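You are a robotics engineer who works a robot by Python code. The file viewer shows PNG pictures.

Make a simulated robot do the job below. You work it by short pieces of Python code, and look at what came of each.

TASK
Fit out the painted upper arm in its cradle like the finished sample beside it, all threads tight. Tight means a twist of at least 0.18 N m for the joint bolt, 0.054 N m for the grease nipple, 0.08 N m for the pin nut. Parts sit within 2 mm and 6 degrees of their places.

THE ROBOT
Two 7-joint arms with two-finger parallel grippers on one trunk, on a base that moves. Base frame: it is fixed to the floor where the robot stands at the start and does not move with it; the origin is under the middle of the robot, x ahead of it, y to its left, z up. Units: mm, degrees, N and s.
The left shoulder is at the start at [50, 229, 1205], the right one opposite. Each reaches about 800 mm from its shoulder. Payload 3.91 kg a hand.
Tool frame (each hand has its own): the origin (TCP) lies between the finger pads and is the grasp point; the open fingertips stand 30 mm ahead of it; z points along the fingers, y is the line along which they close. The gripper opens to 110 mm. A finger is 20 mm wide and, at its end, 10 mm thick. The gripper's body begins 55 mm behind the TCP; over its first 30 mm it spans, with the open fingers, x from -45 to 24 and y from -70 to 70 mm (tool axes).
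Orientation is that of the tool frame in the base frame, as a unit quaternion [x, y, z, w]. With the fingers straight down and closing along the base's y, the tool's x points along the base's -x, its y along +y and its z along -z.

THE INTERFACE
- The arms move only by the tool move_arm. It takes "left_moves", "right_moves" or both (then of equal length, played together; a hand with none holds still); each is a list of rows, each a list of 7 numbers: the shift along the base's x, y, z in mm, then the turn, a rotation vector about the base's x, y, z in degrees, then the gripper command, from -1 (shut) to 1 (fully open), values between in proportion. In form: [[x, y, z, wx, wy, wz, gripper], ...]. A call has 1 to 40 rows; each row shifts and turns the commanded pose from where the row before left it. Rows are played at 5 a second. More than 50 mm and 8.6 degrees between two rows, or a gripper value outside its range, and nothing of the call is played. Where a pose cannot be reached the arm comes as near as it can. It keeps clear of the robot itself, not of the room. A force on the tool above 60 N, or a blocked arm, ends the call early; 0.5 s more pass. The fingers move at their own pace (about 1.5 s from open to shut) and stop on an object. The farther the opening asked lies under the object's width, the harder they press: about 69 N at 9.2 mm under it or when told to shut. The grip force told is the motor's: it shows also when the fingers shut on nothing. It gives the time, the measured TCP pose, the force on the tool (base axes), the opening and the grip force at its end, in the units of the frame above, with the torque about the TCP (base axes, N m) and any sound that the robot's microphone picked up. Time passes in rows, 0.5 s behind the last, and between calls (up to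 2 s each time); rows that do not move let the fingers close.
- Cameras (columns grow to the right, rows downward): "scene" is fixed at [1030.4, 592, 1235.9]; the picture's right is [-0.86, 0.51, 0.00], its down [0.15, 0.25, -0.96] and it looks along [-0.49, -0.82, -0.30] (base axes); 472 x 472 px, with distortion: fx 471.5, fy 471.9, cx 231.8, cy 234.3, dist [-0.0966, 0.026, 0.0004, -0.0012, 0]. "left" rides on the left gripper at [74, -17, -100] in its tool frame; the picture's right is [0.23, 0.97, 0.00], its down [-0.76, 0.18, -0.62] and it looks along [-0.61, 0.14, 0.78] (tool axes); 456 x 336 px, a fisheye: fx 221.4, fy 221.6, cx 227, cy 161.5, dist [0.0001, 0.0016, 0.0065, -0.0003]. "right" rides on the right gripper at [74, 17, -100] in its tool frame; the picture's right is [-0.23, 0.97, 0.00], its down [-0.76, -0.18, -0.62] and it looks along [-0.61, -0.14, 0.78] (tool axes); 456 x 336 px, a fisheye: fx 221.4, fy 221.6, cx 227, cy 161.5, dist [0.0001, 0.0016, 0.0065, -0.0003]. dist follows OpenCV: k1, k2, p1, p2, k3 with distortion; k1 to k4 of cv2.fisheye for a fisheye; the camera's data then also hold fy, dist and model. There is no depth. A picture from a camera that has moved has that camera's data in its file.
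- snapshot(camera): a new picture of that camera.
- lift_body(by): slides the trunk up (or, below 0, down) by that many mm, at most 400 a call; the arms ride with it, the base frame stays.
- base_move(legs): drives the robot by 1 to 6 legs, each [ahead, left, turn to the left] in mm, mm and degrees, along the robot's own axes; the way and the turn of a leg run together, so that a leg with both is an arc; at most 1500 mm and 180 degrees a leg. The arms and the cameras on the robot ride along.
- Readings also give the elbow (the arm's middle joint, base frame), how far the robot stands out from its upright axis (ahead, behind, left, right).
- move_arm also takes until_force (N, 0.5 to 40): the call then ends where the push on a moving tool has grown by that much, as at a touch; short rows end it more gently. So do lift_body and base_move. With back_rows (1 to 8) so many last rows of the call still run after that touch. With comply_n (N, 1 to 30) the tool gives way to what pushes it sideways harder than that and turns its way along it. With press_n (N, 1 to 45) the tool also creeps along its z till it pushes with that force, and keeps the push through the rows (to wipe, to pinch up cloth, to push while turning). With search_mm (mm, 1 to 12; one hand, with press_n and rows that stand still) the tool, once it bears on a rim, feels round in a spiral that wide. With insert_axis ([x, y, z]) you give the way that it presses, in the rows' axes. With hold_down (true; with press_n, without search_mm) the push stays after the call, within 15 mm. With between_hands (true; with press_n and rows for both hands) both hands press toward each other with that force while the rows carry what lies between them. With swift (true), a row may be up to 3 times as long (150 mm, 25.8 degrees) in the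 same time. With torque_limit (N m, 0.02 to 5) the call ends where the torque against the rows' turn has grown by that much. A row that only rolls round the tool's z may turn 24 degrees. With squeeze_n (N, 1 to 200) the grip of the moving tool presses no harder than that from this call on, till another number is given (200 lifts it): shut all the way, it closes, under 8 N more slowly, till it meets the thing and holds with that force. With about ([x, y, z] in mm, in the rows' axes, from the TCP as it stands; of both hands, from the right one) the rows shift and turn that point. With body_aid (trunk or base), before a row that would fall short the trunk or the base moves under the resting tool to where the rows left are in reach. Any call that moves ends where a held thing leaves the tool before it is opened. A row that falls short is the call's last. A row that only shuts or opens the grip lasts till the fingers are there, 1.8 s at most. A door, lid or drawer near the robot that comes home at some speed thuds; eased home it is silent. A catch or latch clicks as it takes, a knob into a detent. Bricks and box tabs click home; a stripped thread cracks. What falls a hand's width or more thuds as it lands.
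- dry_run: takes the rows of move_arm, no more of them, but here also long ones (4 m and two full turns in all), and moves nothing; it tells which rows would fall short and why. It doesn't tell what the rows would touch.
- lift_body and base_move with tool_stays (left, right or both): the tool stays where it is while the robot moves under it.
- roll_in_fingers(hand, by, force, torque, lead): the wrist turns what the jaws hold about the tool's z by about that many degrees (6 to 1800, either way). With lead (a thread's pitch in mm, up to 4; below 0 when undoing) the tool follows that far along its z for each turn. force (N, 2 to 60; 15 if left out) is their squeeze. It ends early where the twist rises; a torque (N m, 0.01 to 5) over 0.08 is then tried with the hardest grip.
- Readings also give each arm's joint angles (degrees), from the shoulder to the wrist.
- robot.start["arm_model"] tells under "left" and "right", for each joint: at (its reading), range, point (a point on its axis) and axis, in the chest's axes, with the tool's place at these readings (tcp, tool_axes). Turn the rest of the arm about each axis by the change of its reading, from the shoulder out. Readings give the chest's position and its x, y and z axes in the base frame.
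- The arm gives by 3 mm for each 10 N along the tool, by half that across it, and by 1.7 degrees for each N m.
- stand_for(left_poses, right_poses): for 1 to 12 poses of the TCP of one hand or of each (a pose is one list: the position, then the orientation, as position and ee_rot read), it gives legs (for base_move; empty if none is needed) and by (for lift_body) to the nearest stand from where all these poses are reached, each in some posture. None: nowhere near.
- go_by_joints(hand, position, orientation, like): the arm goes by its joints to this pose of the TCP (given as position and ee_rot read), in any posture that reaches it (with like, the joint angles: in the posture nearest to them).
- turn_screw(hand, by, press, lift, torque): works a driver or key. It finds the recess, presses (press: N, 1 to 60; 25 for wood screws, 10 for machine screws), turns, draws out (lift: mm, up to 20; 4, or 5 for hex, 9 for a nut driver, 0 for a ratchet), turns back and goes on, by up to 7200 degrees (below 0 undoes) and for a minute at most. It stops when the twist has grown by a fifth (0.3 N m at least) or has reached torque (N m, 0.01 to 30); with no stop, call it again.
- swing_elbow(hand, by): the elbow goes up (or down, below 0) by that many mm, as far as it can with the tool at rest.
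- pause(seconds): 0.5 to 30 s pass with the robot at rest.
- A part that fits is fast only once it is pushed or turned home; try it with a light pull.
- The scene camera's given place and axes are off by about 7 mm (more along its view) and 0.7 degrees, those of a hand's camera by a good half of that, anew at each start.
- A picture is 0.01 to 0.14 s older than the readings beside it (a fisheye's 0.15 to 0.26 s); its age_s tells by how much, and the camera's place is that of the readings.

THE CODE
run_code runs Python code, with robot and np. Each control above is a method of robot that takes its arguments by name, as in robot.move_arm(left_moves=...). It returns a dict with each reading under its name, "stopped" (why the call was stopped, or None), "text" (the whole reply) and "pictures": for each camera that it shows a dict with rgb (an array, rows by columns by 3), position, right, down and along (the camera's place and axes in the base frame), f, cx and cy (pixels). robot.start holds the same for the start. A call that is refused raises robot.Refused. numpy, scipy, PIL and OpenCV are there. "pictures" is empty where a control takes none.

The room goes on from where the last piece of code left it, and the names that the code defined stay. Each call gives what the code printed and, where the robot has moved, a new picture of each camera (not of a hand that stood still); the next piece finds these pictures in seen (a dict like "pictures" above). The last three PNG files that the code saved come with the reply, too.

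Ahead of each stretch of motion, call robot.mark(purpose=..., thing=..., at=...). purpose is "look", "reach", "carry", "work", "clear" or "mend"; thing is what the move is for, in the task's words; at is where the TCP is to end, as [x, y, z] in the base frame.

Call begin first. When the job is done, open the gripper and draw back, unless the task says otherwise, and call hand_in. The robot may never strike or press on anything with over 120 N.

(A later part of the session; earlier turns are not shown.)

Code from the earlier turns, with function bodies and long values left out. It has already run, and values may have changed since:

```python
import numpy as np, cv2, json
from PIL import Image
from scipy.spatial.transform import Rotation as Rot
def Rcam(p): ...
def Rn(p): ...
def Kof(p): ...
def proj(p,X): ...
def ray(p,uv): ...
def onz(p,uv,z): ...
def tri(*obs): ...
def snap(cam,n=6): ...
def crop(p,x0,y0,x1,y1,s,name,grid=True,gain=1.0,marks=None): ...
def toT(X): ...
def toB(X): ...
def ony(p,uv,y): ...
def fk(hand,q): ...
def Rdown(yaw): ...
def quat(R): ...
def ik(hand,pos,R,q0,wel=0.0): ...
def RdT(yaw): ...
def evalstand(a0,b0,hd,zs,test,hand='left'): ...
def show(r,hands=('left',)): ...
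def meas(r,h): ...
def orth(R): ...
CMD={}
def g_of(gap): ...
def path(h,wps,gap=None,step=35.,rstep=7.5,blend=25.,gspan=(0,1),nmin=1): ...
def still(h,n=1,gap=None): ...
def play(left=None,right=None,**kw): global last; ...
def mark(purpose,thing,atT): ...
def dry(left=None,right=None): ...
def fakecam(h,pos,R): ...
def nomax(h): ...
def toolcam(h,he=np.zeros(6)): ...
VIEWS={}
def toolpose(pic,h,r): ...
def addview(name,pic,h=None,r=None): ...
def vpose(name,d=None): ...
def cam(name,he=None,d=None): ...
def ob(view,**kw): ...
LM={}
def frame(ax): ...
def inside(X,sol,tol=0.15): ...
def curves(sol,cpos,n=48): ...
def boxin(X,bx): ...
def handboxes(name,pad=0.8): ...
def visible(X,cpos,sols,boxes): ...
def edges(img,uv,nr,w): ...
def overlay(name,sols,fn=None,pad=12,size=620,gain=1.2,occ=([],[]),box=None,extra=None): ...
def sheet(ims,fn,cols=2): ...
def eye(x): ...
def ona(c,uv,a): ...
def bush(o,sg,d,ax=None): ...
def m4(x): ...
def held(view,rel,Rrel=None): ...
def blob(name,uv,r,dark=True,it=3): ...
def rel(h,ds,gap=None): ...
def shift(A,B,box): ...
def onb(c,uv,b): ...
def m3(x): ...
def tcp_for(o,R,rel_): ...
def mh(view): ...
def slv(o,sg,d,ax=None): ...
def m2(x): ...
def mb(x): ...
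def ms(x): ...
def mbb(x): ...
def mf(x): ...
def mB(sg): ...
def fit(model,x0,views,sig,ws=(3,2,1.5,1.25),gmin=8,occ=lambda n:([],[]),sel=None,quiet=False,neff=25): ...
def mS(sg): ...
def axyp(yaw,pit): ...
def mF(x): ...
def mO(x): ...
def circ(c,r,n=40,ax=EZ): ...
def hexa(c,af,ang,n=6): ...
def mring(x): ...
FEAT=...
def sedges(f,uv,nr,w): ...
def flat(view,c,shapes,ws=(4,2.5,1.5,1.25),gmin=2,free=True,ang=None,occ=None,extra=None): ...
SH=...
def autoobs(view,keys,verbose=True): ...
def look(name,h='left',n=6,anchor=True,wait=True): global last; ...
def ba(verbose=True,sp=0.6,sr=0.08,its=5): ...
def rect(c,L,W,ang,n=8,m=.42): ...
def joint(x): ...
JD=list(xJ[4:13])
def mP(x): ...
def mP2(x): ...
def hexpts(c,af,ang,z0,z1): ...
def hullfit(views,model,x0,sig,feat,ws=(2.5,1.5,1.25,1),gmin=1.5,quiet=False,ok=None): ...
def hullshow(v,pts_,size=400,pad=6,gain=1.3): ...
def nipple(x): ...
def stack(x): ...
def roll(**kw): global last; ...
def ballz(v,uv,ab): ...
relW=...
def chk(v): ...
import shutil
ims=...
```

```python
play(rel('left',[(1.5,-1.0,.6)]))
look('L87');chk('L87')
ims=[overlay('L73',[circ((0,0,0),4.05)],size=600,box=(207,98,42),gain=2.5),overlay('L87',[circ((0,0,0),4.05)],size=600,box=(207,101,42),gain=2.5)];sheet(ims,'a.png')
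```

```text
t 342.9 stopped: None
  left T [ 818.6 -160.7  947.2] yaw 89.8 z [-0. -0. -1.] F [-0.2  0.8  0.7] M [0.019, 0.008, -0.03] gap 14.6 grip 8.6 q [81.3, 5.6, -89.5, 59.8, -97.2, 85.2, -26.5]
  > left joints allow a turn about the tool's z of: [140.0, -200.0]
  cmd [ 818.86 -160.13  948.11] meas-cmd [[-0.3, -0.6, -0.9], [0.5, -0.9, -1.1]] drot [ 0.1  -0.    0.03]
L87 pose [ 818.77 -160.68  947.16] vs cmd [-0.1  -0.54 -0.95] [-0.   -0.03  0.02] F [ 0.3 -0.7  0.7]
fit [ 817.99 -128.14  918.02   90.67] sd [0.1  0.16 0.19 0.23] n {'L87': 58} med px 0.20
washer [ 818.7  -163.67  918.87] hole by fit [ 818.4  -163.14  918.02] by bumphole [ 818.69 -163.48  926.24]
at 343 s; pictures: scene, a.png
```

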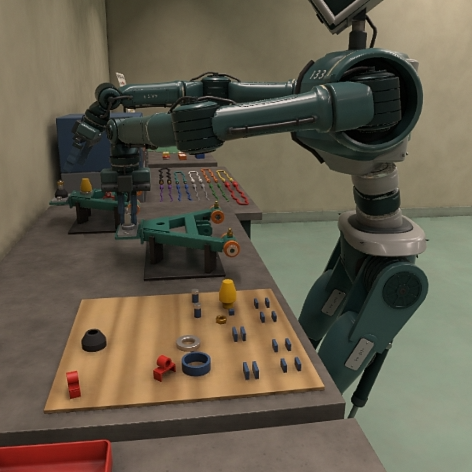

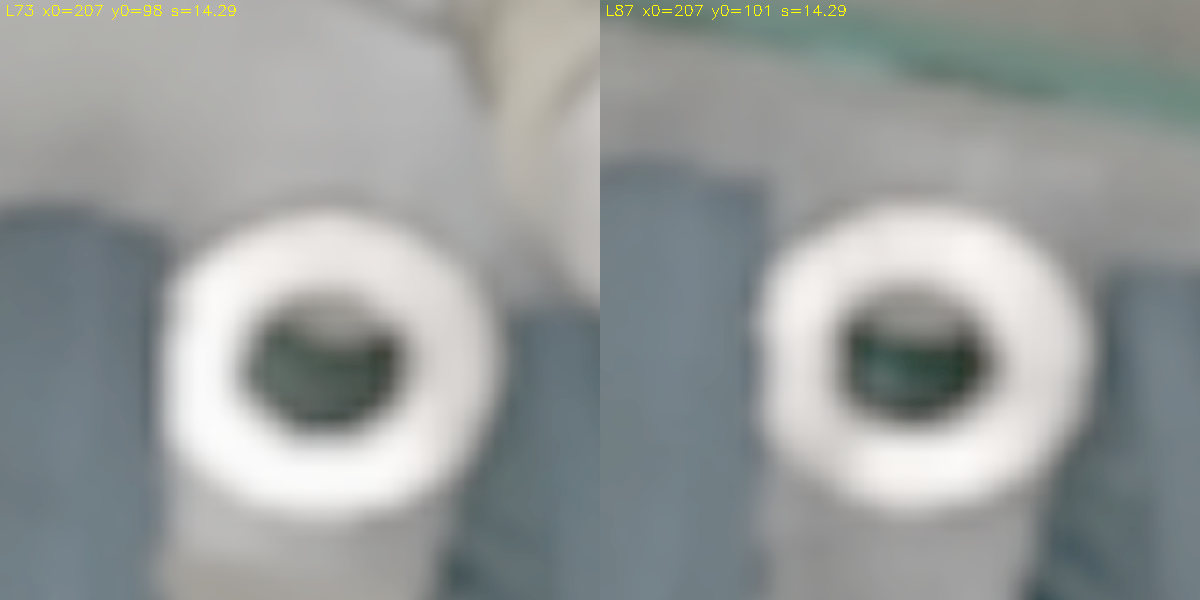

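```python
p=CMD['left'][0]
mark('clear','washer on the right hole',p+[0,0,16])
play(still('left',1,gap=19)+rel('left',[(0,0,4),(0,0,12)],gap=19))
look('L88')
s=flat('L88',[818.6,-163.4,919.7],[('c',8,'bright'),('c',4.2,'dark')]);print('washer',s['X'],s['size'],s['err'],s['frac'],flat('L88',LM['bumphole'],SH['bumphole'])['X']+[74.2,-35.1,0])
overlay('L88',s['mod'],'a.png',size=700,pad=25,gain=1.5)
ims=[]
for k in ['bolt1','bolt2']:
    for v in ['L67','L68','L70']:
        best=None
        for a0 in (0,20,40):
            f=flat(v,LM[k],[('h',13,'bright')],ang=a0,ws=(2,1.5,1.25))
            if f and(best is None or f['err']<best['err']): best=f
        print(k,v,best['X'].round(1),round(best['ang']%60,1),best['size'],round(best['err'],2),best['frac'])
        ims.append(overlay(v,best['mod'],size=400,pad=16))
sheet(ims,'b.png',3)
```

```text
t 344.7 stopped: None
  left T [ 820.  -160.9  966.1] yaw 89.8 z [-0. -0. -1.] F [-0.9  0.1 -0.7] M [0.0, 0.0, -0.01] gap 19.6 grip 0.0 q [82.9, 5.7, -88.8, 60.1, -96.3, 86.8, -26.4]
  > left joints allow a turn about the tool's z of: [140.0, -200.0]
  cmd [ 818.77 -160.68  963.16] meas-cmd [[1.2, -0.2, 2.9], [2.2, -0.4, 1.1]] drot [0.   0.06 0.03]
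L88 pose [ 820.59 -160.95  965.52] vs cmd [ 1.83 -0.27  2.36] [-0.01 -0.07  0.01] F [-0.2  0.2  0. ]
washer [ 819.51 -163.48  919.7 ] [np.float64(7.74), np.float64(4.1)] 0.062215494278077335 1.0 [ 819.18 -162.74  926.24]
bolt1 L67 [683.3 133.7 869.2] 0.6 [np.float64(12.19)] 0.07 0.5
bolt1 L68 [683.6 132.3 869.2] 2.5 [np.float64(13.0)] 0.06 0.3333333333333333
bolt1 L70 [683.5 133.3 869.2] 1.6 [np.float64(12.23)] 0.07 0.5
bolt2 L67 [683.2 193.3 869.3] 2.9 [np.float64(12.47)] 0.09 0.8611111111111112
bolt2 L68 [683.9 192.2 869.3] 58.9 [np.float64(12.54)] 0.1 0.9722222222222222
bolt2 L70 [683.6 192.7 869.3] 3.8 [np.float64(12.42)] 0.07 0.9722222222222222
at 345 s; pictures: scene, left, a.png, b.png
```

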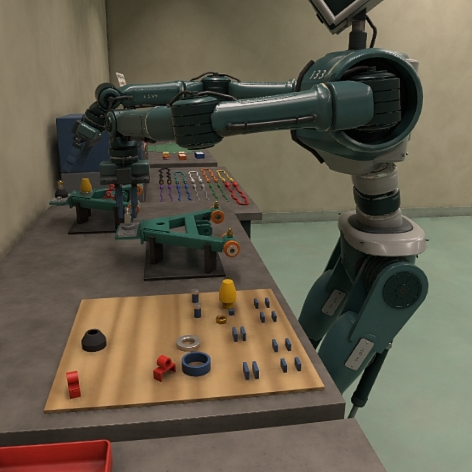

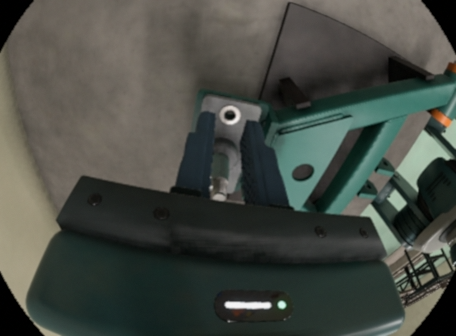

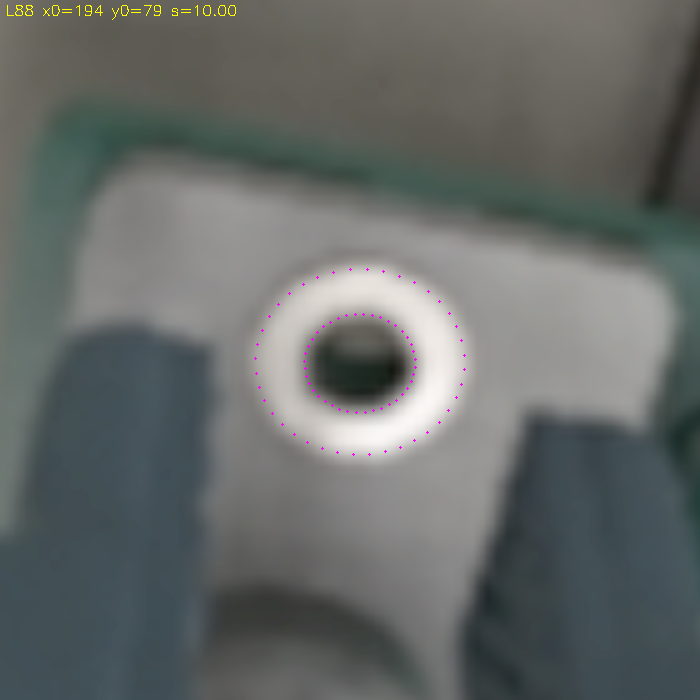

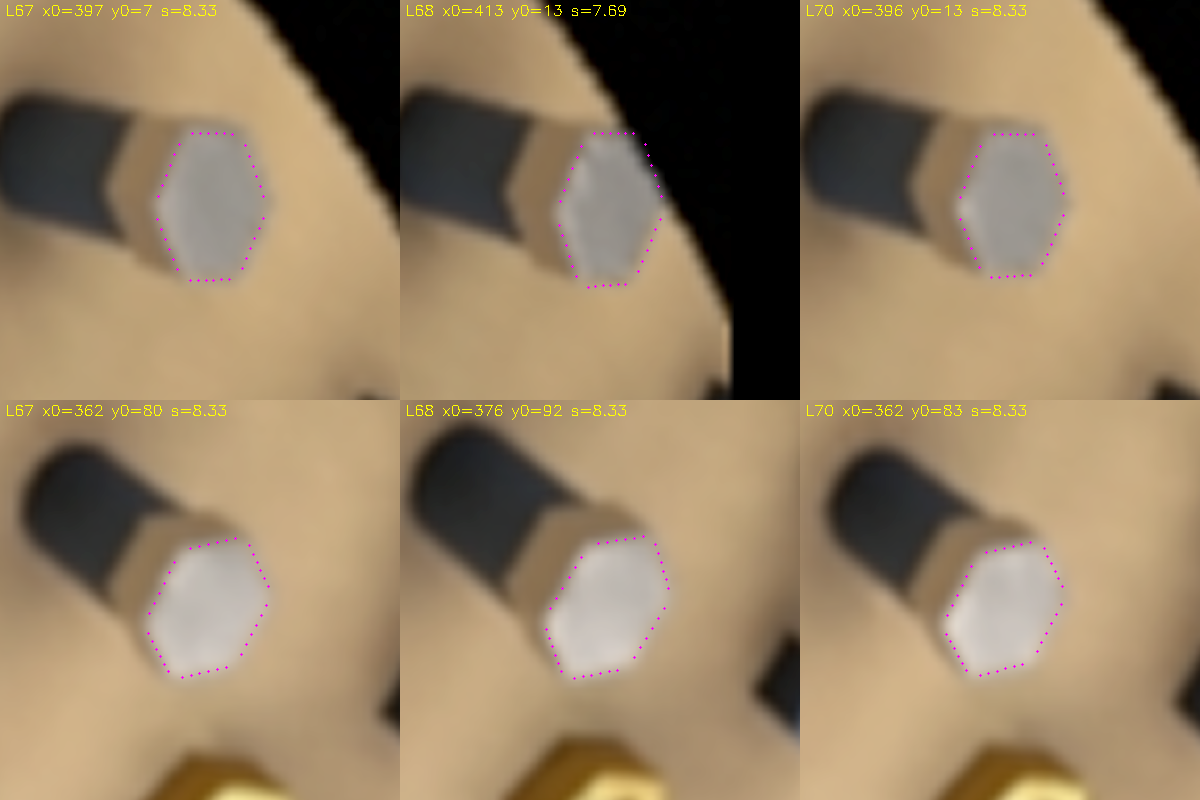

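```python
B1=np.array([683.5,132.6,869.2]);R=RdT(90)
rows=path('left',[((818,-161,1016),None),((775,-70,1008),R),((686,120,945),R),((B1[0],B1[1],925),R),((B1[0],B1[1],905),R)],gap=24,gspan=(.3,.8),blend=18)
t=dry(rows)
if 'every row' in t:
    mark('reach','first joint bolt',B1+[0,0,24.5])
    play(rows)
    look('L89')
    s=flat('L89',B1,[('h',12.6,'bright')],ang=0,ws=(3,2,1.5,1.25));print(s['X'],s['ang'],s['size'],s['err'],s['frac'])
    P_,R_=vpose('L89');print('rel',R_.T@(s['X']-P_))
    mods=[hexa(s['X'],13,0),hexa(s['X']-[0,0,6.5],13,0),circ((s['X'][0],s['X'][1],845.6),5.7)]
    overlay('L89',mods,'a.png',size=800,pad=20)
```

```text
14 rows; every row is in reach
t 348.4 stopped: None
  left T [680.5 131.6 903.4] yaw 90.2 z [ 0.01  0.   -1.  ] F [0.6 0.4 0.8] M [0.017, -0.015, 0.02] gap 23.7 grip 0.1 q [71.2, 66.3, -92.4, 120.5, -107.2, 77.3, -24.3]
  > left joints allow a turn about the tool's z of: [150.0, -200.0]
  cmd [683.5 132.6 905. ] meas-cmd [[-3.0, -1.0, -1.6], [-1.8, -0.1, -3.5]] drot [ 0.22 -0.29  0.18]
L89 pose [681.76 132.11 902.85] vs cmd [-1.74 -0.49 -2.15] [ 0.28 -0.34  0.11] F [-0.4  0.6  0.5]
[684.06 132.52 869.2 ] 0.5336719698038318 [np.float64(12.89)] 0.13585770574823214 1.0
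rel [-0.24 -2.09 33.66]
at 349 s; pictures: scene, left, a.png
```

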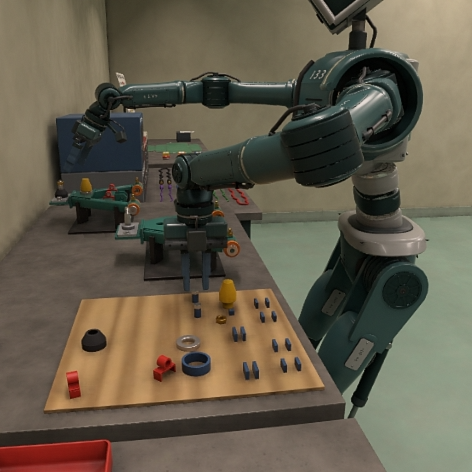

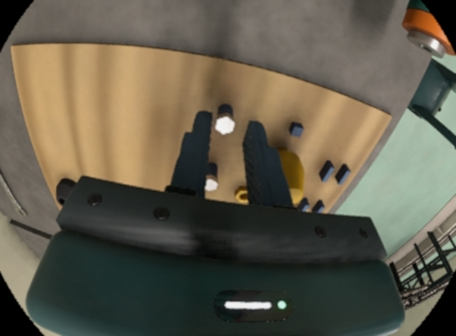

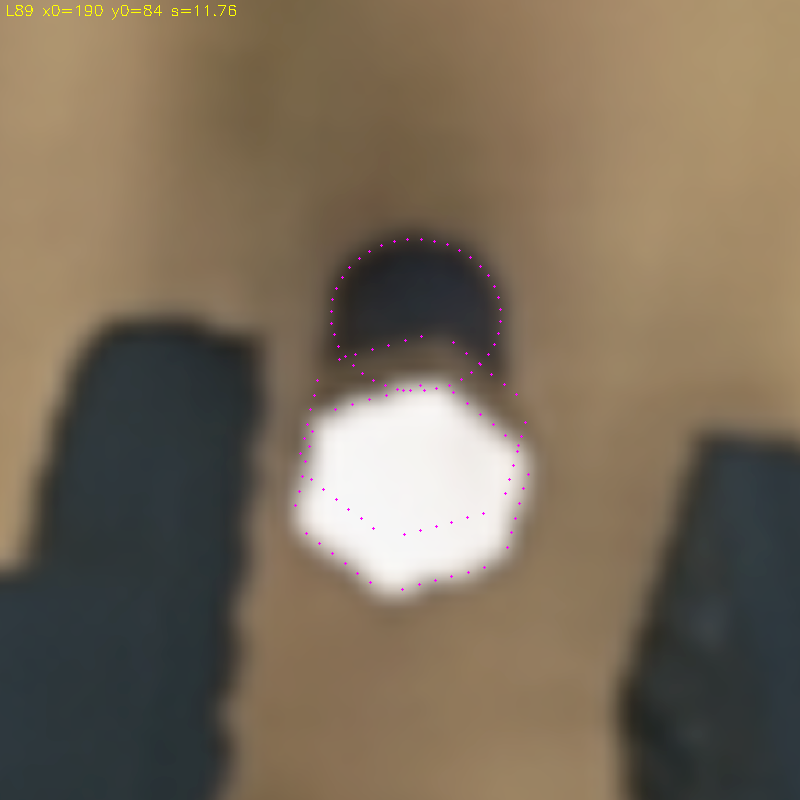

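```python
w=np.degrees(Rot.from_matrix(RdT(90.3)@CMD['left'][1].T).as_rotvec())
play(rel('left',[(1.5,.3,-5,*w),(0,0,-4.2)]))
look('L90')
s=flat('L90',s['X'],[('h',12.8,'bright')],ang=0,ws=(3,2,1.5,1.25));print(s['X'],s['ang'],s['size'],s['err'],s['frac'])
P_,R_=vpose('L90');print('rel',R_.T@(s['X']-P_),R_[:,2]*57.3)
mods=[hexa(s['X'],13,0),hexa(s['X']-[0,0,6.5],13,0),circ((s['X'][0],s['X'][1],845.6),5.7)]
overlay('L90',mods,'a.png',size=600,pad=20)
```

```text
t 349.6 stopped: None
  left T [683.4 132.4 895. ] yaw 90.2 z [-0. -0. -1.] F [-0.3 -0.2 -0.4] M [0.0, 0.0, -0.01] gap 23.7 grip 0.0 q [71.3, 66.1, -92.3, 119.4, -106.2, 77.0, -25.3]
  > left joints allow a turn about the tool's z of: [150.0, -200.0]
  cmd [683.26 132.41 893.65] meas-cmd [[0.2, 0.0, 1.4], [1.0, 0.4, -0.2]] drot [-0.13  0.22 -0.12]
L90 pose [683.86 133.13 893.75] vs cmd [0.6  0.72 0.1 ] [-0.13  0.21 -0.23] F [0.3 0.5 0. ]
[683.27 133.18 869.2 ] 0.26698829154433595 [np.float64(12.82)] 0.08391357768928984 1.0
rel [-0.11  0.5  24.55] [ -0.22  -0.13 -57.3 ]
at 350 s; pictures: scene, left, a.png
```

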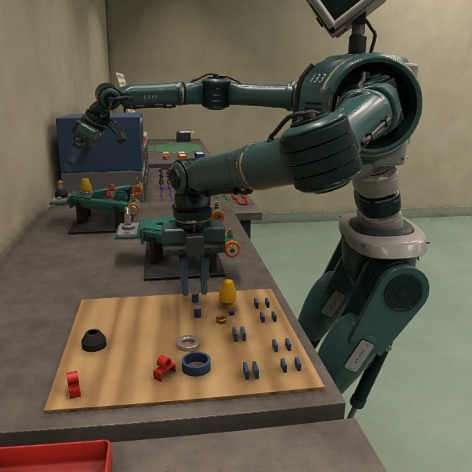

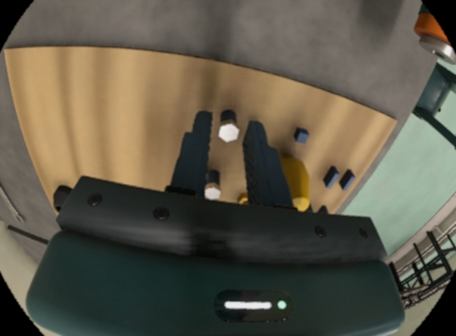

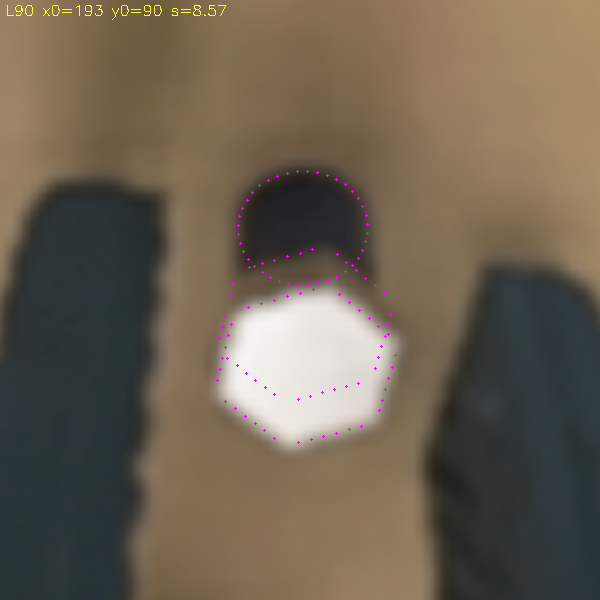

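```python
r=play(still('left',1,gap=0),squeeze_n=20)
if 10.5<r['left_finger_gap']<13.5:
    mark('carry','first joint bolt to the left hole',[818.8,-93.4,950])
    r=play(rel('left',[(0,0,3),(0,0,7),(0,0,9),(0,0,9)]))
    look('L91')
    s=flat('L91',held('L91',np.array([0,0,24.55])),[('h',12.8,'bright')],ang=0,ws=(3,2,1.5,1.25));print(s['X'],s['ang'],s['size'],s['err'],s['frac'])
    P_,R_=vpose('L91');relB=R_.T@(s['X']-P_);print('rel',relB,R_[:,2]*57.3)
    mods=[hexa(s['X'],13,0),circ(s['X']-[0,0,23],4)]
    overlay('L91',mods,'a.png',size=800,pad=15,gain=1.5)
    p=snap('scene',8);addview('S91',p);u=proj(cam('S91'),s['X'])[0].astype(int);crop(p,u[0]-25,u[1]-15,u[0]+25,u[1]+45,14,'b.png',gain=1.3)
```

```text
t 351.3 stopped: None
  left T [683.3 132.5 895. ] yaw 90.2 z [-0. -0. -1.] F [-0.   0.6 -0.5] M [-0.033, -0.024, 0.01] gap 12.2 grip 19.8 q [71.3, 66.1, -92.3, 119.5, -106.2, 77.0, -25.3]
  > left joints allow a turn about the tool's z of: [150.0, -200.0]
  cmd [683.86 133.13 893.75] meas-cmd [[-0.6, -0.6, 1.2], [0.0, -0.7, -0.2]] drot [0.01 0.01 0.11]
t 352.5 stopped: None
  left T [682.2 132.4 924.1] yaw 90.2 z [-0.01 -0.   -1.  ] F [-0.3  0.1  1.2] M [-0.002, 0.032, -0.03] gap 12.2 grip 19.3 q [73.8, 67.6, -90.1, 121.8, -103.0, 80.5, -25.4]
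  > left joints allow a turn about the tool's z of: [140.0, -200.0]
  cmd [683.86 133.13 921.75] meas-cmd [[-1.7, -0.8, 2.3], [-2.0, 0.4, -0.7]] drot [-0.09  0.07  0.11]
L91 pose [683.01 133.38 922.55] vs cmd [-0.85  0.25  0.8 ] [0.   0.01 0.03] F [0.2 0.3 0.8]
[682.89 133.36 898.  ] 0.6444970258981052 [np.float64(12.87)] 0.07018391837525878 0.5555555555555556
rel [-0.03  0.03 24.55] [ -0.22  -0.13 -57.3 ]
at 353 s; pictures: scene, left, a.png, b.png
```

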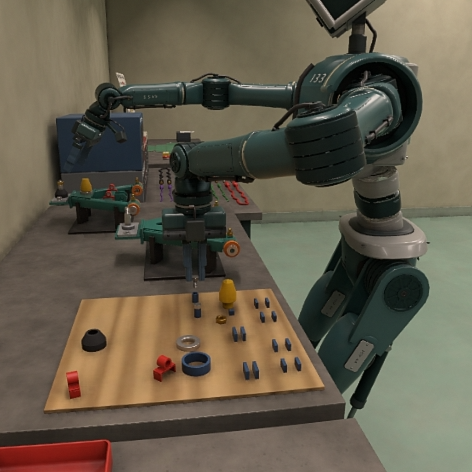

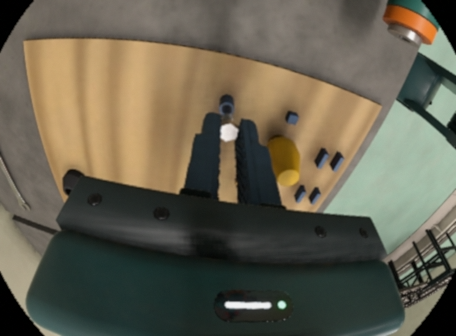

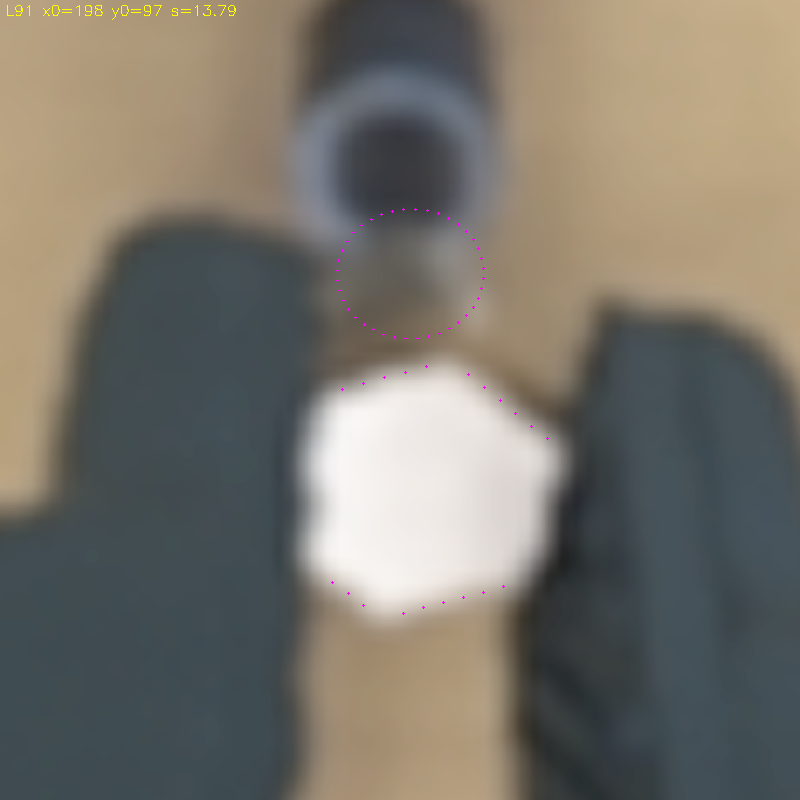

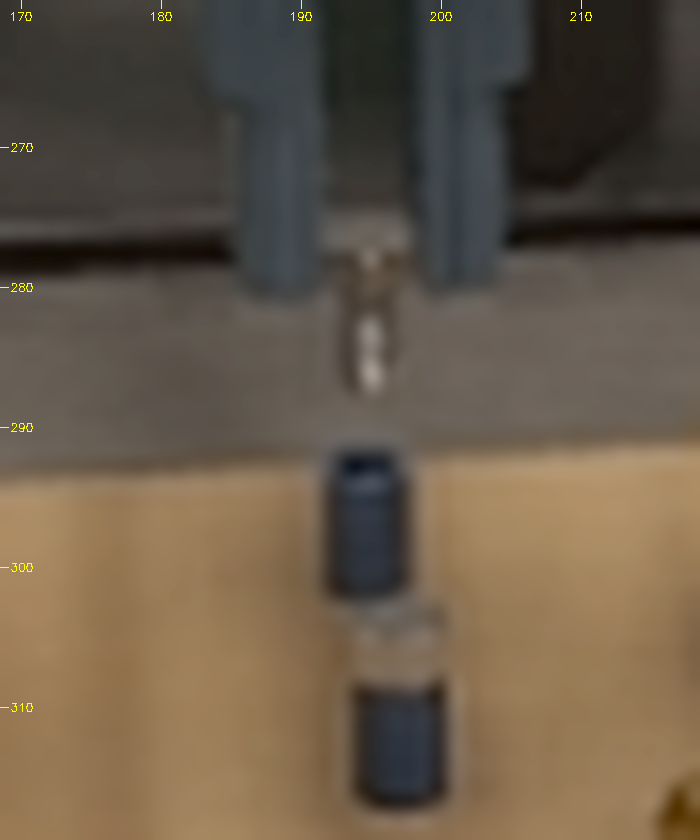

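```python
HL=np.array([819.0,-93.5,919.7]);R=RdT(120)
rows=path('left',[((700,103,972),RdT(95)),((808,-75,995),R),((HL[0],HL[1],990),R),((HL[0],HL[1],973),R)],step=32,blend=18)
t=dry(rows)
if 'every row' in t:
    play(rows)
    look('L92')
    s=flat('L92',held('L92',relB),[('h',12.8,'bright')],ang=30,ws=(3,2,1.5,1.25));P_,R_=vpose('L92');print('rel',R_.T@(s['X']-P_),s['ang'])
    x=fit(lambda x:joint(list(x)+JD),[818.9,-128.6,918,89.3],['L92'],[3,3,.3,3])
    s2=flat('L92',[818.6,-163.4,919.7],[('c',7.8,'bright'),('c',4.1,'dark')]);print('right washer',s2['X'] if s2 else None)
    s1=flat('L92',HL,[('c',7.8,'bright')]);print('left washer',s1['X'],s1['size'],s1['err'],s1['frac'])
    tip=held('L92',np.array([0,0,47.5]));print('tip',tip)
    ims=[overlay('L92',joint(list(x)+JD),size=600,pad=10),overlay('L92',s1['mod']+[circ(tip,4)],size=600,pad=10,gain=1.3)];sheet(ims,'a.png')
```

```text
11 rows; every row is in reach
t 355.6 stopped: None
  left T [820.4 -93.8 971.8] yaw 120.3 z [ 0.  0. -1.] F [-0.1  0.3 -1. ] M [-0.02, -0.03, 0.0] gap 12.2 grip 19.7 q [82.1, 18.4, -85.6, 73.6, -97.9, 89.7, 4.4]
  > left joints allow a turn about the tool's z of: [170.0, -170.0]
  cmd [819.  -93.5 973. ] meas-cmd [[1.4, -0.3, -1.2], [1.7, -0.7, -0.9]] drot [ 0.11 -0.04  0.31]
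L92 pose [820.78 -92.87 971.92] vs cmd [ 1.78  0.63 -1.08] [ 0.09 -0.11  0.29] F [-0.4  0.6 -0.4]
rel [-0.12 -0.02 24.55] 30.94157051070485
fit [ 818.84 -128.14  918.09   89.49] sd [0.13 0.08 0.26 0.31] n {'L92': 234} med px 0.26
right washer [ 819.32 -163.84  919.7 ]
left washer [819.73 -93.34 919.7 ] [np.float64(7.77)] 0.1022792388470058 0.7
tip [820.87 -92.8  924.42]
at 356 s; pictures: scene, left, a.png
```

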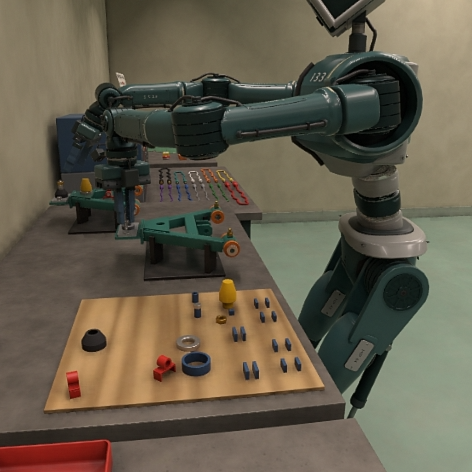

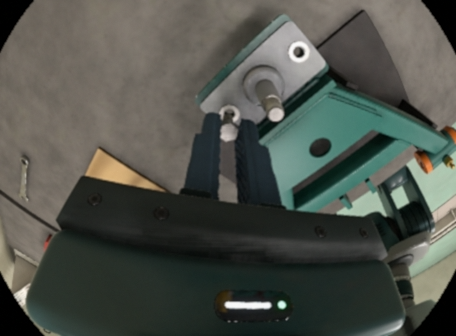

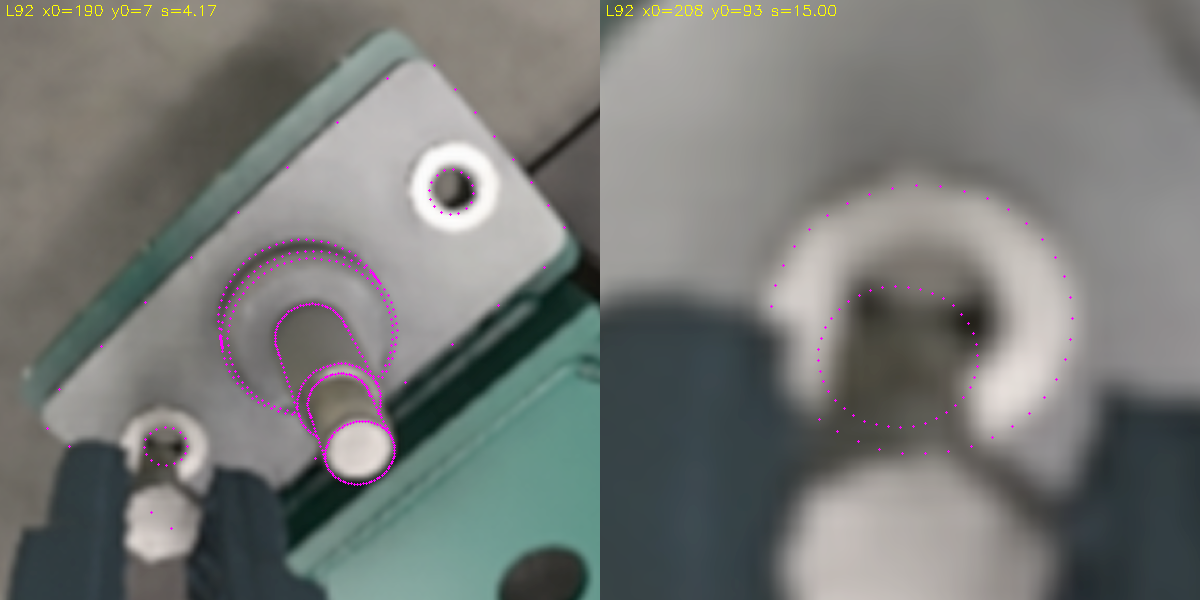

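```python
play(rel('left',[(-1.3,-.4,-3)]))
look('L93')
def chkB(v,H):
    s1=flat(v,H,[('c',7.8,'bright')]);tip=held(v,np.array([0,0,47.5]));print('washer',s1['X'],s1['size'],s1['err'],s1['frac'],'tip',tip,'d',(s1['X']-tip).round(2))
    overlay(v,s1['mod']+[circ(tip,3.3)],'a.png',size=600,pad=10,gain=1.3);return s1['X']-tip
d=chkB('L93',HL)
x=fit(lambda x:joint(list(x)+JD),[818.9,-128.6,918,89.3],['L93'],[3,3,.3,3])
```

```text
t 356.7 stopped: None
  left T [818.4 -93.4 969.2] yaw 120.3 z [ 0.  0. -1.] F [-0.4 -0.3  0. ] M [0.011, -0.028, -0.03] gap 12.2 grip 20.0 q [81.8, 18.5, -85.7, 73.9, -98.1, 89.5, 4.8]
  > left joints allow a turn about the tool's z of: [170.0, -170.0]
  cmd [819.48 -93.27 968.92] meas-cmd [[-1.1, -0.1, 0.3], [0.0, -0.9, 0.2]] drot [-0.02 -0.04  0.02]
L93 pose [818.77 -93.52 969.26] vs cmd [-0.71 -0.25  0.34] [ 0.02 -0.06  0.03] F [-0.7  0.6  0.5]
washer [819.68 -93.23 919.7 ] [np.float64(7.82)] 0.09042271365037796 0.625 tip [818.9  -93.43 921.76] d [ 0.78  0.2  -2.06]
fit [ 818.72 -128.01  918.05   89.77] sd [0.13 0.08 0.26 0.34] n {'L93': 248} med px 0.31
at 357 s; pictures: scene, a.png
```

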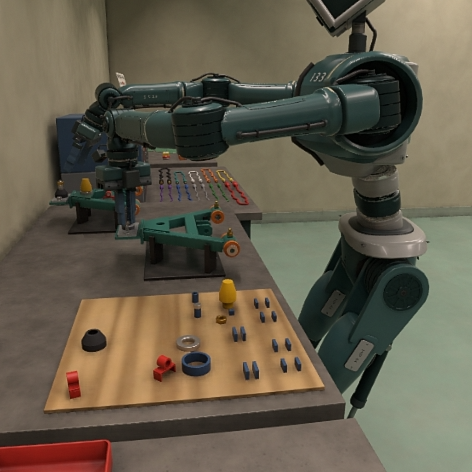

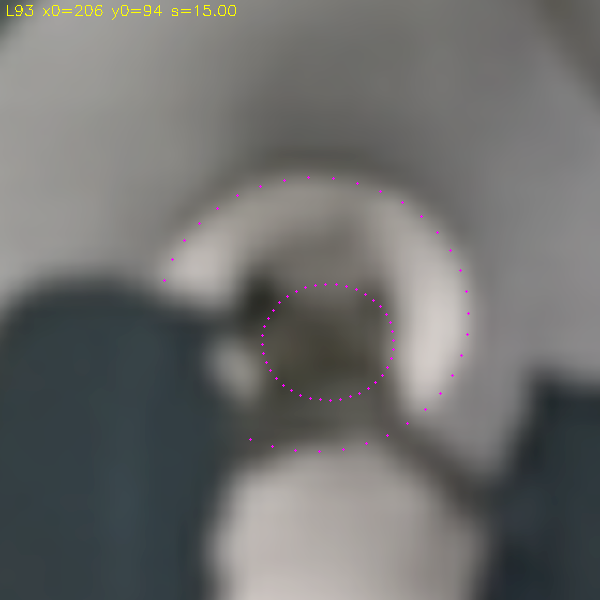

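```python
r=play(rel('left',[(.4,.2,-2)]+[(0,0,-2)]*8),until_force=3)
print(r['text'][-300:])
look('L94')
x=fit(lambda x:joint(list(x)+JD),[818.9,-128.6,918,89.3],['L94'],[3,3,.3,3])
s=flat('L94',held('L94',relB),[('h',12.8,'bright')],ang=30,ws=(3,2,1.5,1.25));P_,R_=vpose('L94');print('rel',R_.T@(s['X']-P_),s['ang'],'head top',s['X'])
crop(VIEWS['L94']['pic'],190,70,290,160,9,'a.png',gain=1.3)
```

```text
t 358.8 stopped: stopped in row 6 (left hand): the force on the tool changed by as much as was asked; the commanded pose now lies on the row's line, as far along as the tool got
  left T [819.8 -93.4 963.6] yaw 120.3 z [ 0.  0. -1.] F [ 0.3 -0.2 -0.3] M [0.009, 0.004, 0.01] gap 12.2 grip 20.0 q [81.3, 18.3, -86.0, 73.5, -98.4, 88.9, 4.6]
  > left joints allow a turn about the tool's z of: [170.0, -170.0]
  > stopped in row 6 (left hand): the force on the tool changed by as much as was asked; the commanded pose now lies on the row's line, as far along as the tool got
  cmd [819.17 -93.32 951.26] meas-cmd [[0.6, -0.1, 12.3], [0.4, -1.4, 11.8]] drot [ 0.09 -0.08  0.02]
  re-anchored [819.65 -94.06 963.35]
 295.0, 371.0, 368.0]
chest position: [227.7, -180.3, 1206.1]
chest axes: [[0.8529, -0.522, 0.0], [0.522, 0.8529, 0.0], [0.0, 0.0001, 1.0]]
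stopped in row 6 (left hand): the force on the tool changed by as much as was asked; the commanded pose now lies on the row's line, as far along as the tool got
L94 pose [819.62 -93.93 963.21] vs cmd [-0.03  0.13 -0.13] [ 0.12 -0.03  0.05] F [ 0.3  1.9 -0.7]
fit [ 819.08 -128.25  918.04   90.01] sd [0.13 0.08 0.25 0.33] n {'L94': 269} med px 0.38
rel [-0.12  0.01 24.55] 30.821629698270137 head top [819.62 -93.74 938.66]
at 359 s; pictures: scene, left, a.png
```

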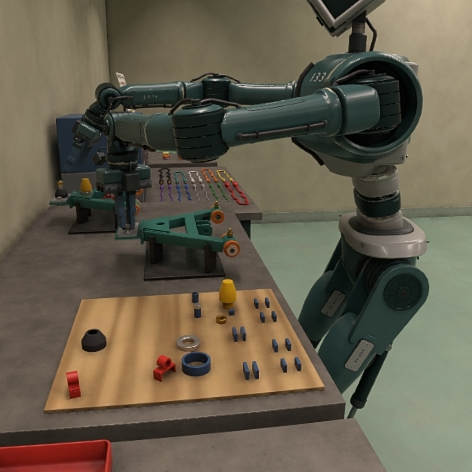

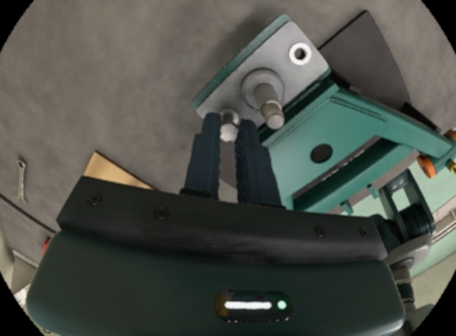

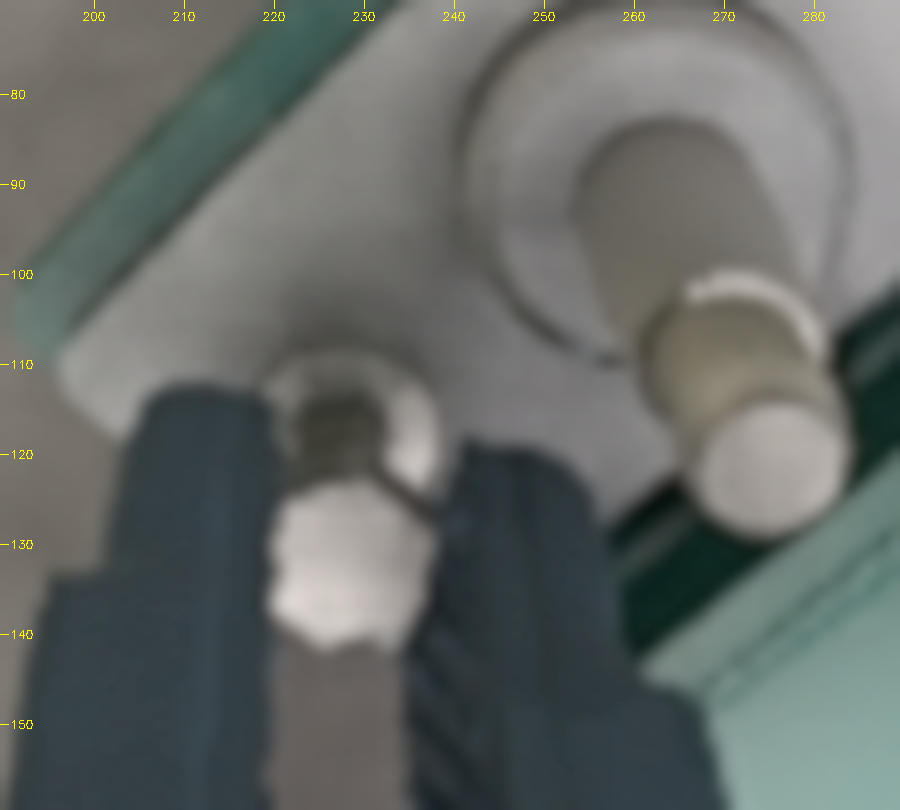

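```python
v='L89';C=cam(v);P_,R_=vpose(v)
# rectify the finger's front face (tool x=+10)
ys=np.arange(-45,45,.1);zs=np.arange(35,-45,-.1)
Y,Z=np.meshgrid(ys,zs);X=np.c_[np.full(Y.size,10.),Y.ravel(),Z.ravel()]@R_.T+P_
uv=proj(C,X).astype(np.float32);im=cv2.remap(C['rgb'],uv[:,0].reshape(Y.shape),uv[:,1].reshape(Y.shape),cv2.INTER_CUBIC)
im=np.ascontiguousarray(np.clip(255*(im/255.)**(1/1.6),0,255).astype(np.uint8))
for y in range(-40,45,5): cv2.line(im,(int((y+45)*10),0),(int((y+45)*10),12),(255,255,0),1);cv2.putText(im,str(y),(int((y+45)*10)-8,25),0,.4,(255,255,0),1)
for z in range(30,-45,-10): cv2.line(im,(0,int((35-z)*10)),(900,int((35-z)*10)),(255,255,0),1);cv2.putText(im,str(z),(3,int((35-z)*10)-3),0,.4,(255,255,0),1)
Image.fromarray(im).save('a.png');print(VIEWS[v]['gap'])
for n in ['L55','L56','L57','L58','L59','L60','L64','L65','L66']: print(n,VIEWS[n]['p'].round(1),VIEWS[n].get('gap'))
# flange: rectified top view at its top height
def rectify(v,a0,a1,b0,b1,z,s=8,gain=1.3):
    A,B=np.meshgrid(np.arange(a0,a1,1/s),np.arange(b1,b0,-1/s));uv=proj(cam(v),np.c_[A.ravel(),B.ravel(),np.full(A.size,z)]).astype(np.float32)
    im=cv2.remap(VIEWS[v]['pic']['rgb'],uv[:,0].reshape(A.shape),uv[:,1].reshape(A.shape),cv2.INTER_CUBIC);im=np.ascontiguousarray(np.clip(255*(im/255.)**(1/gain),0,255).astype(np.uint8))
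    for a in range(int(a0//10+1)*10,int(a1),10): cv2.line(im,(int((a-a0)*s),0),(int((a-a0)*s),10),(255,255,0),1);cv2.putText(im,str(a),(int((a-a0)*s)-12,22),0,.4,(255,255,0),1)
    for b in range(int(b0//10+1)*10,int(b1),10): cv2.line(im,(0,int((b1-b)*s)),(10,int((b1-b)*s)),(255,255,0),1);cv2.putText(im,str(b),(12,int((b1-b)*s)+4),0,.4,(255,255,0),1)
    cv2.putText(im,'%s z=%.1f'%(v,z),(5,im.shape[0]-6),0,.5,(255,255,0),1);return im
sheet([rectify(v,770,830,-185,-75,928,s=6) for v in ['L45','L74','L92']],'b.png',3)
```

```text
23.7
L55 [859.5 333.3 878.7] 10.0
L56 [598.3  -3.8 969.2] 10.0
L57 [598.6  -1.3 965.6] 10.0
L58 [597.9  -1.8 965.4] 10.0
L59 [599.   -1.5 965.6] 17.0
L60 [599.   -1.5 964.5] 17.8
L64 [ 597.6 -252.5  969.1] 9.7
L65 [ 597.9 -252.4  965.3] 9.7
L66 [ 598.4 -251.3  963.3] 18.0
at 359 s; pictures: a.png, b.png
```

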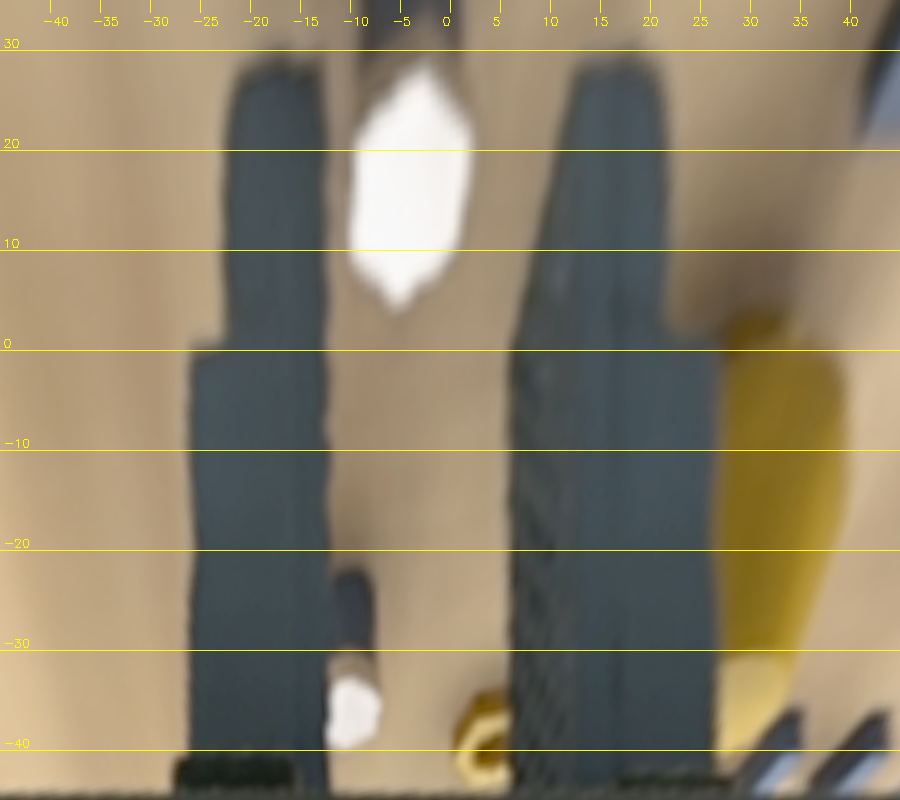

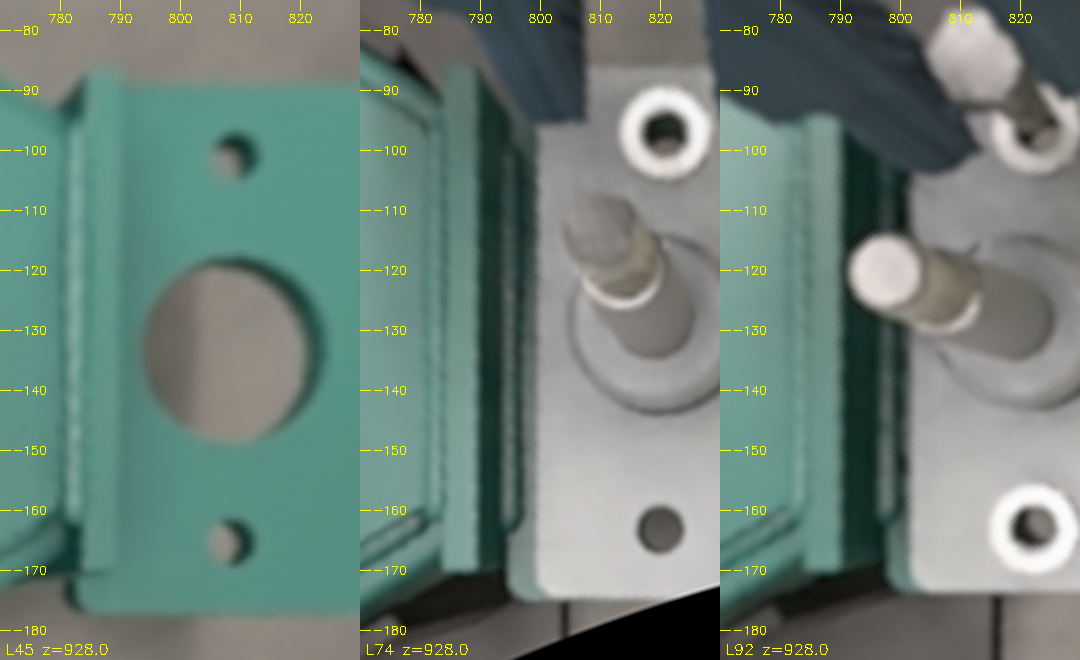

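```python
for v in ['L92','L93','L94']:
    b=flat(v,LM['bumphole'],SH['bumphole']);print(v,b['X'].round(2),b['size'],'bolt axis',held(v,np.array([-.1,0,47.5])).round(2))
for v in ['L44','L45','L46','L47','L49','L50']:
    o=[]
    for k in ['bumphole','boltL','boltR','jointhole']:
        uv=proj(cam(v),LM[k])[0]
        if not(3<uv[0]<453 and 3<uv[1]<215): continue
        s_=flat(v,LM[k],SH[k])
        if s_: o.append((k,s_['X'][:2].round(1).tolist(),float(s_['size'][0]),round(s_['err'],2),round(s_['frac'],2)))
    print(v,o)
ims=[]
for v in ['L91','L92','L93']:
    P_,R_=vpose(v)
    ims.append(overlay(v,[circ((0,0,0),1)],size=450,box=(213,104,30),gain=1.7,extra=np.array([held(v,np.array([3.5,0,24.55+L])) for L in (20,23,26)]+[held(v,np.array([0,y,24.55+20])) for y in(-3.5,3.5)])))
sheet(ims,'a.png',3)
```

```text
L92 [ 744.52 -127.99  926.24] [np.float64(9.66)] bolt axis [820.82 -92.71 924.42]
L93 [ 744.58 -127.93  926.24] [np.float64(9.72)] bolt axis [818.85 -93.34 921.76]
L94 [ 745.03 -127.72  926.24] [np.float64(9.59)] bolt axis [819.68 -93.67 915.71]
L44 [('bumphole', [744.5, -128.3], 9.81, 0.07, np.float64(1.0)), ('boltL', [818.2, -93.9], 3.52, 0.14, np.float64(1.0)), ('boltR', [817.8, -163.5], 3.73, 0.08, np.float64(1.0)), ('jointhole', [818.4, -128.5], 16.45, 0.2, np.float64(0.88))]
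L45 [('bumphole', [744.6, -128.2], 9.76, 0.06, np.float64(1.0)), ('boltL', [818.1, -93.9], 3.54, 0.1, np.float64(1.0)), ('boltR', [817.7, -163.5], 3.67, 0.07, np.float64(1.0)), ('jointhole', [818.4, -128.5], 16.42, 0.16, np.float64(0.85))]
L46 []
L47 []
L49 []
L50 []
at 359 s; pictures: a.png
```

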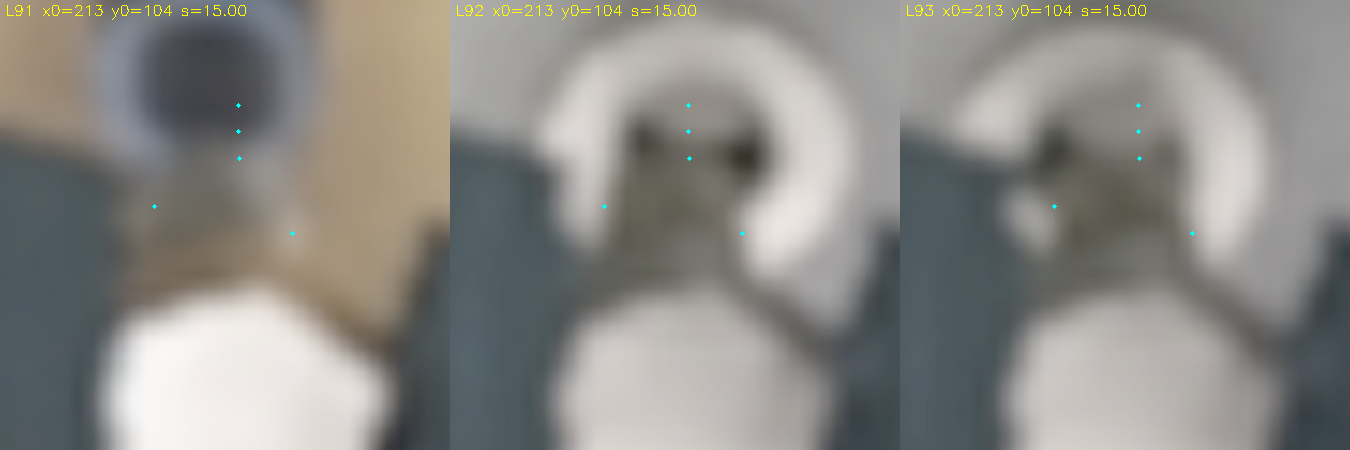

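```python
mark('work','start the first joint bolt in its thread',[819,-93.5,962])
z0=CMD['left'][0][2]
rows=rel('left',[(-.8,.2,0,0,0,-7)])+rel('left',[(0,0,0,0,0,-20)]*7+[(0,0,0,0,0,-13)])
t=dry(rows)
if 'every row' in t:
    r=play(rows,press_n=3,torque_limit=0.12)
    print([l for l in r['text'].split('\n') if 'heard' in l or 'sound' in l or 'press' in l])
    look('L95')
    print('dz',CMD['left'][0][2]-z0)
    b=flat('L95',LM['bumphole'],SH['bumphole']);print(b['X'] if b else None)
    x=fit(lambda x:joint(list(x)+JD),[818.9,-128.6,918,89.3],['L95'],[3,3,.3,3])
    overlay('L95',joint(list(x)+JD),'a.png',size=800,pad=10)
```

```text
9 rows; every row is in reach
t 361.5 stopped: None
  left T [817.7 -92.5 953.9] yaw -40.2 z [ 0.    0.01 -1.  ] F [1.4 2.9 0.8] M [0.037, 0.015, 0.02] gap 12.2 grip 19.3 q [83.5, 18.3, -91.2, 73.5, -95.3, 85.4, -155.5]
  > left joints allow a turn about the tool's z of: [10.0, -330.0]
  cmd [818.82 -93.73 963.21] meas-cmd [[-1.2, 1.2, -9.3], [-0.2, -0.3, -8.6]] drot [ 0.44 -0.23 -0.45]
  re-anchored [818.13 -93.28 954.23]
[]
L95 pose [818.   -93.15 954.74] vs cmd [-0.12  0.13  0.51] [ 0.4  -0.17 -0.53] F [1.1 2.6 0.7]
dz -8.472572528631645
[ 743.75 -127.26  926.24]
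fit [ 818.12 -128.44  918.11   89.86] sd [0.15 0.2  0.26 0.32] n {'L95': 120} med px 0.23
at 362 s; pictures: scene, left, a.png
```

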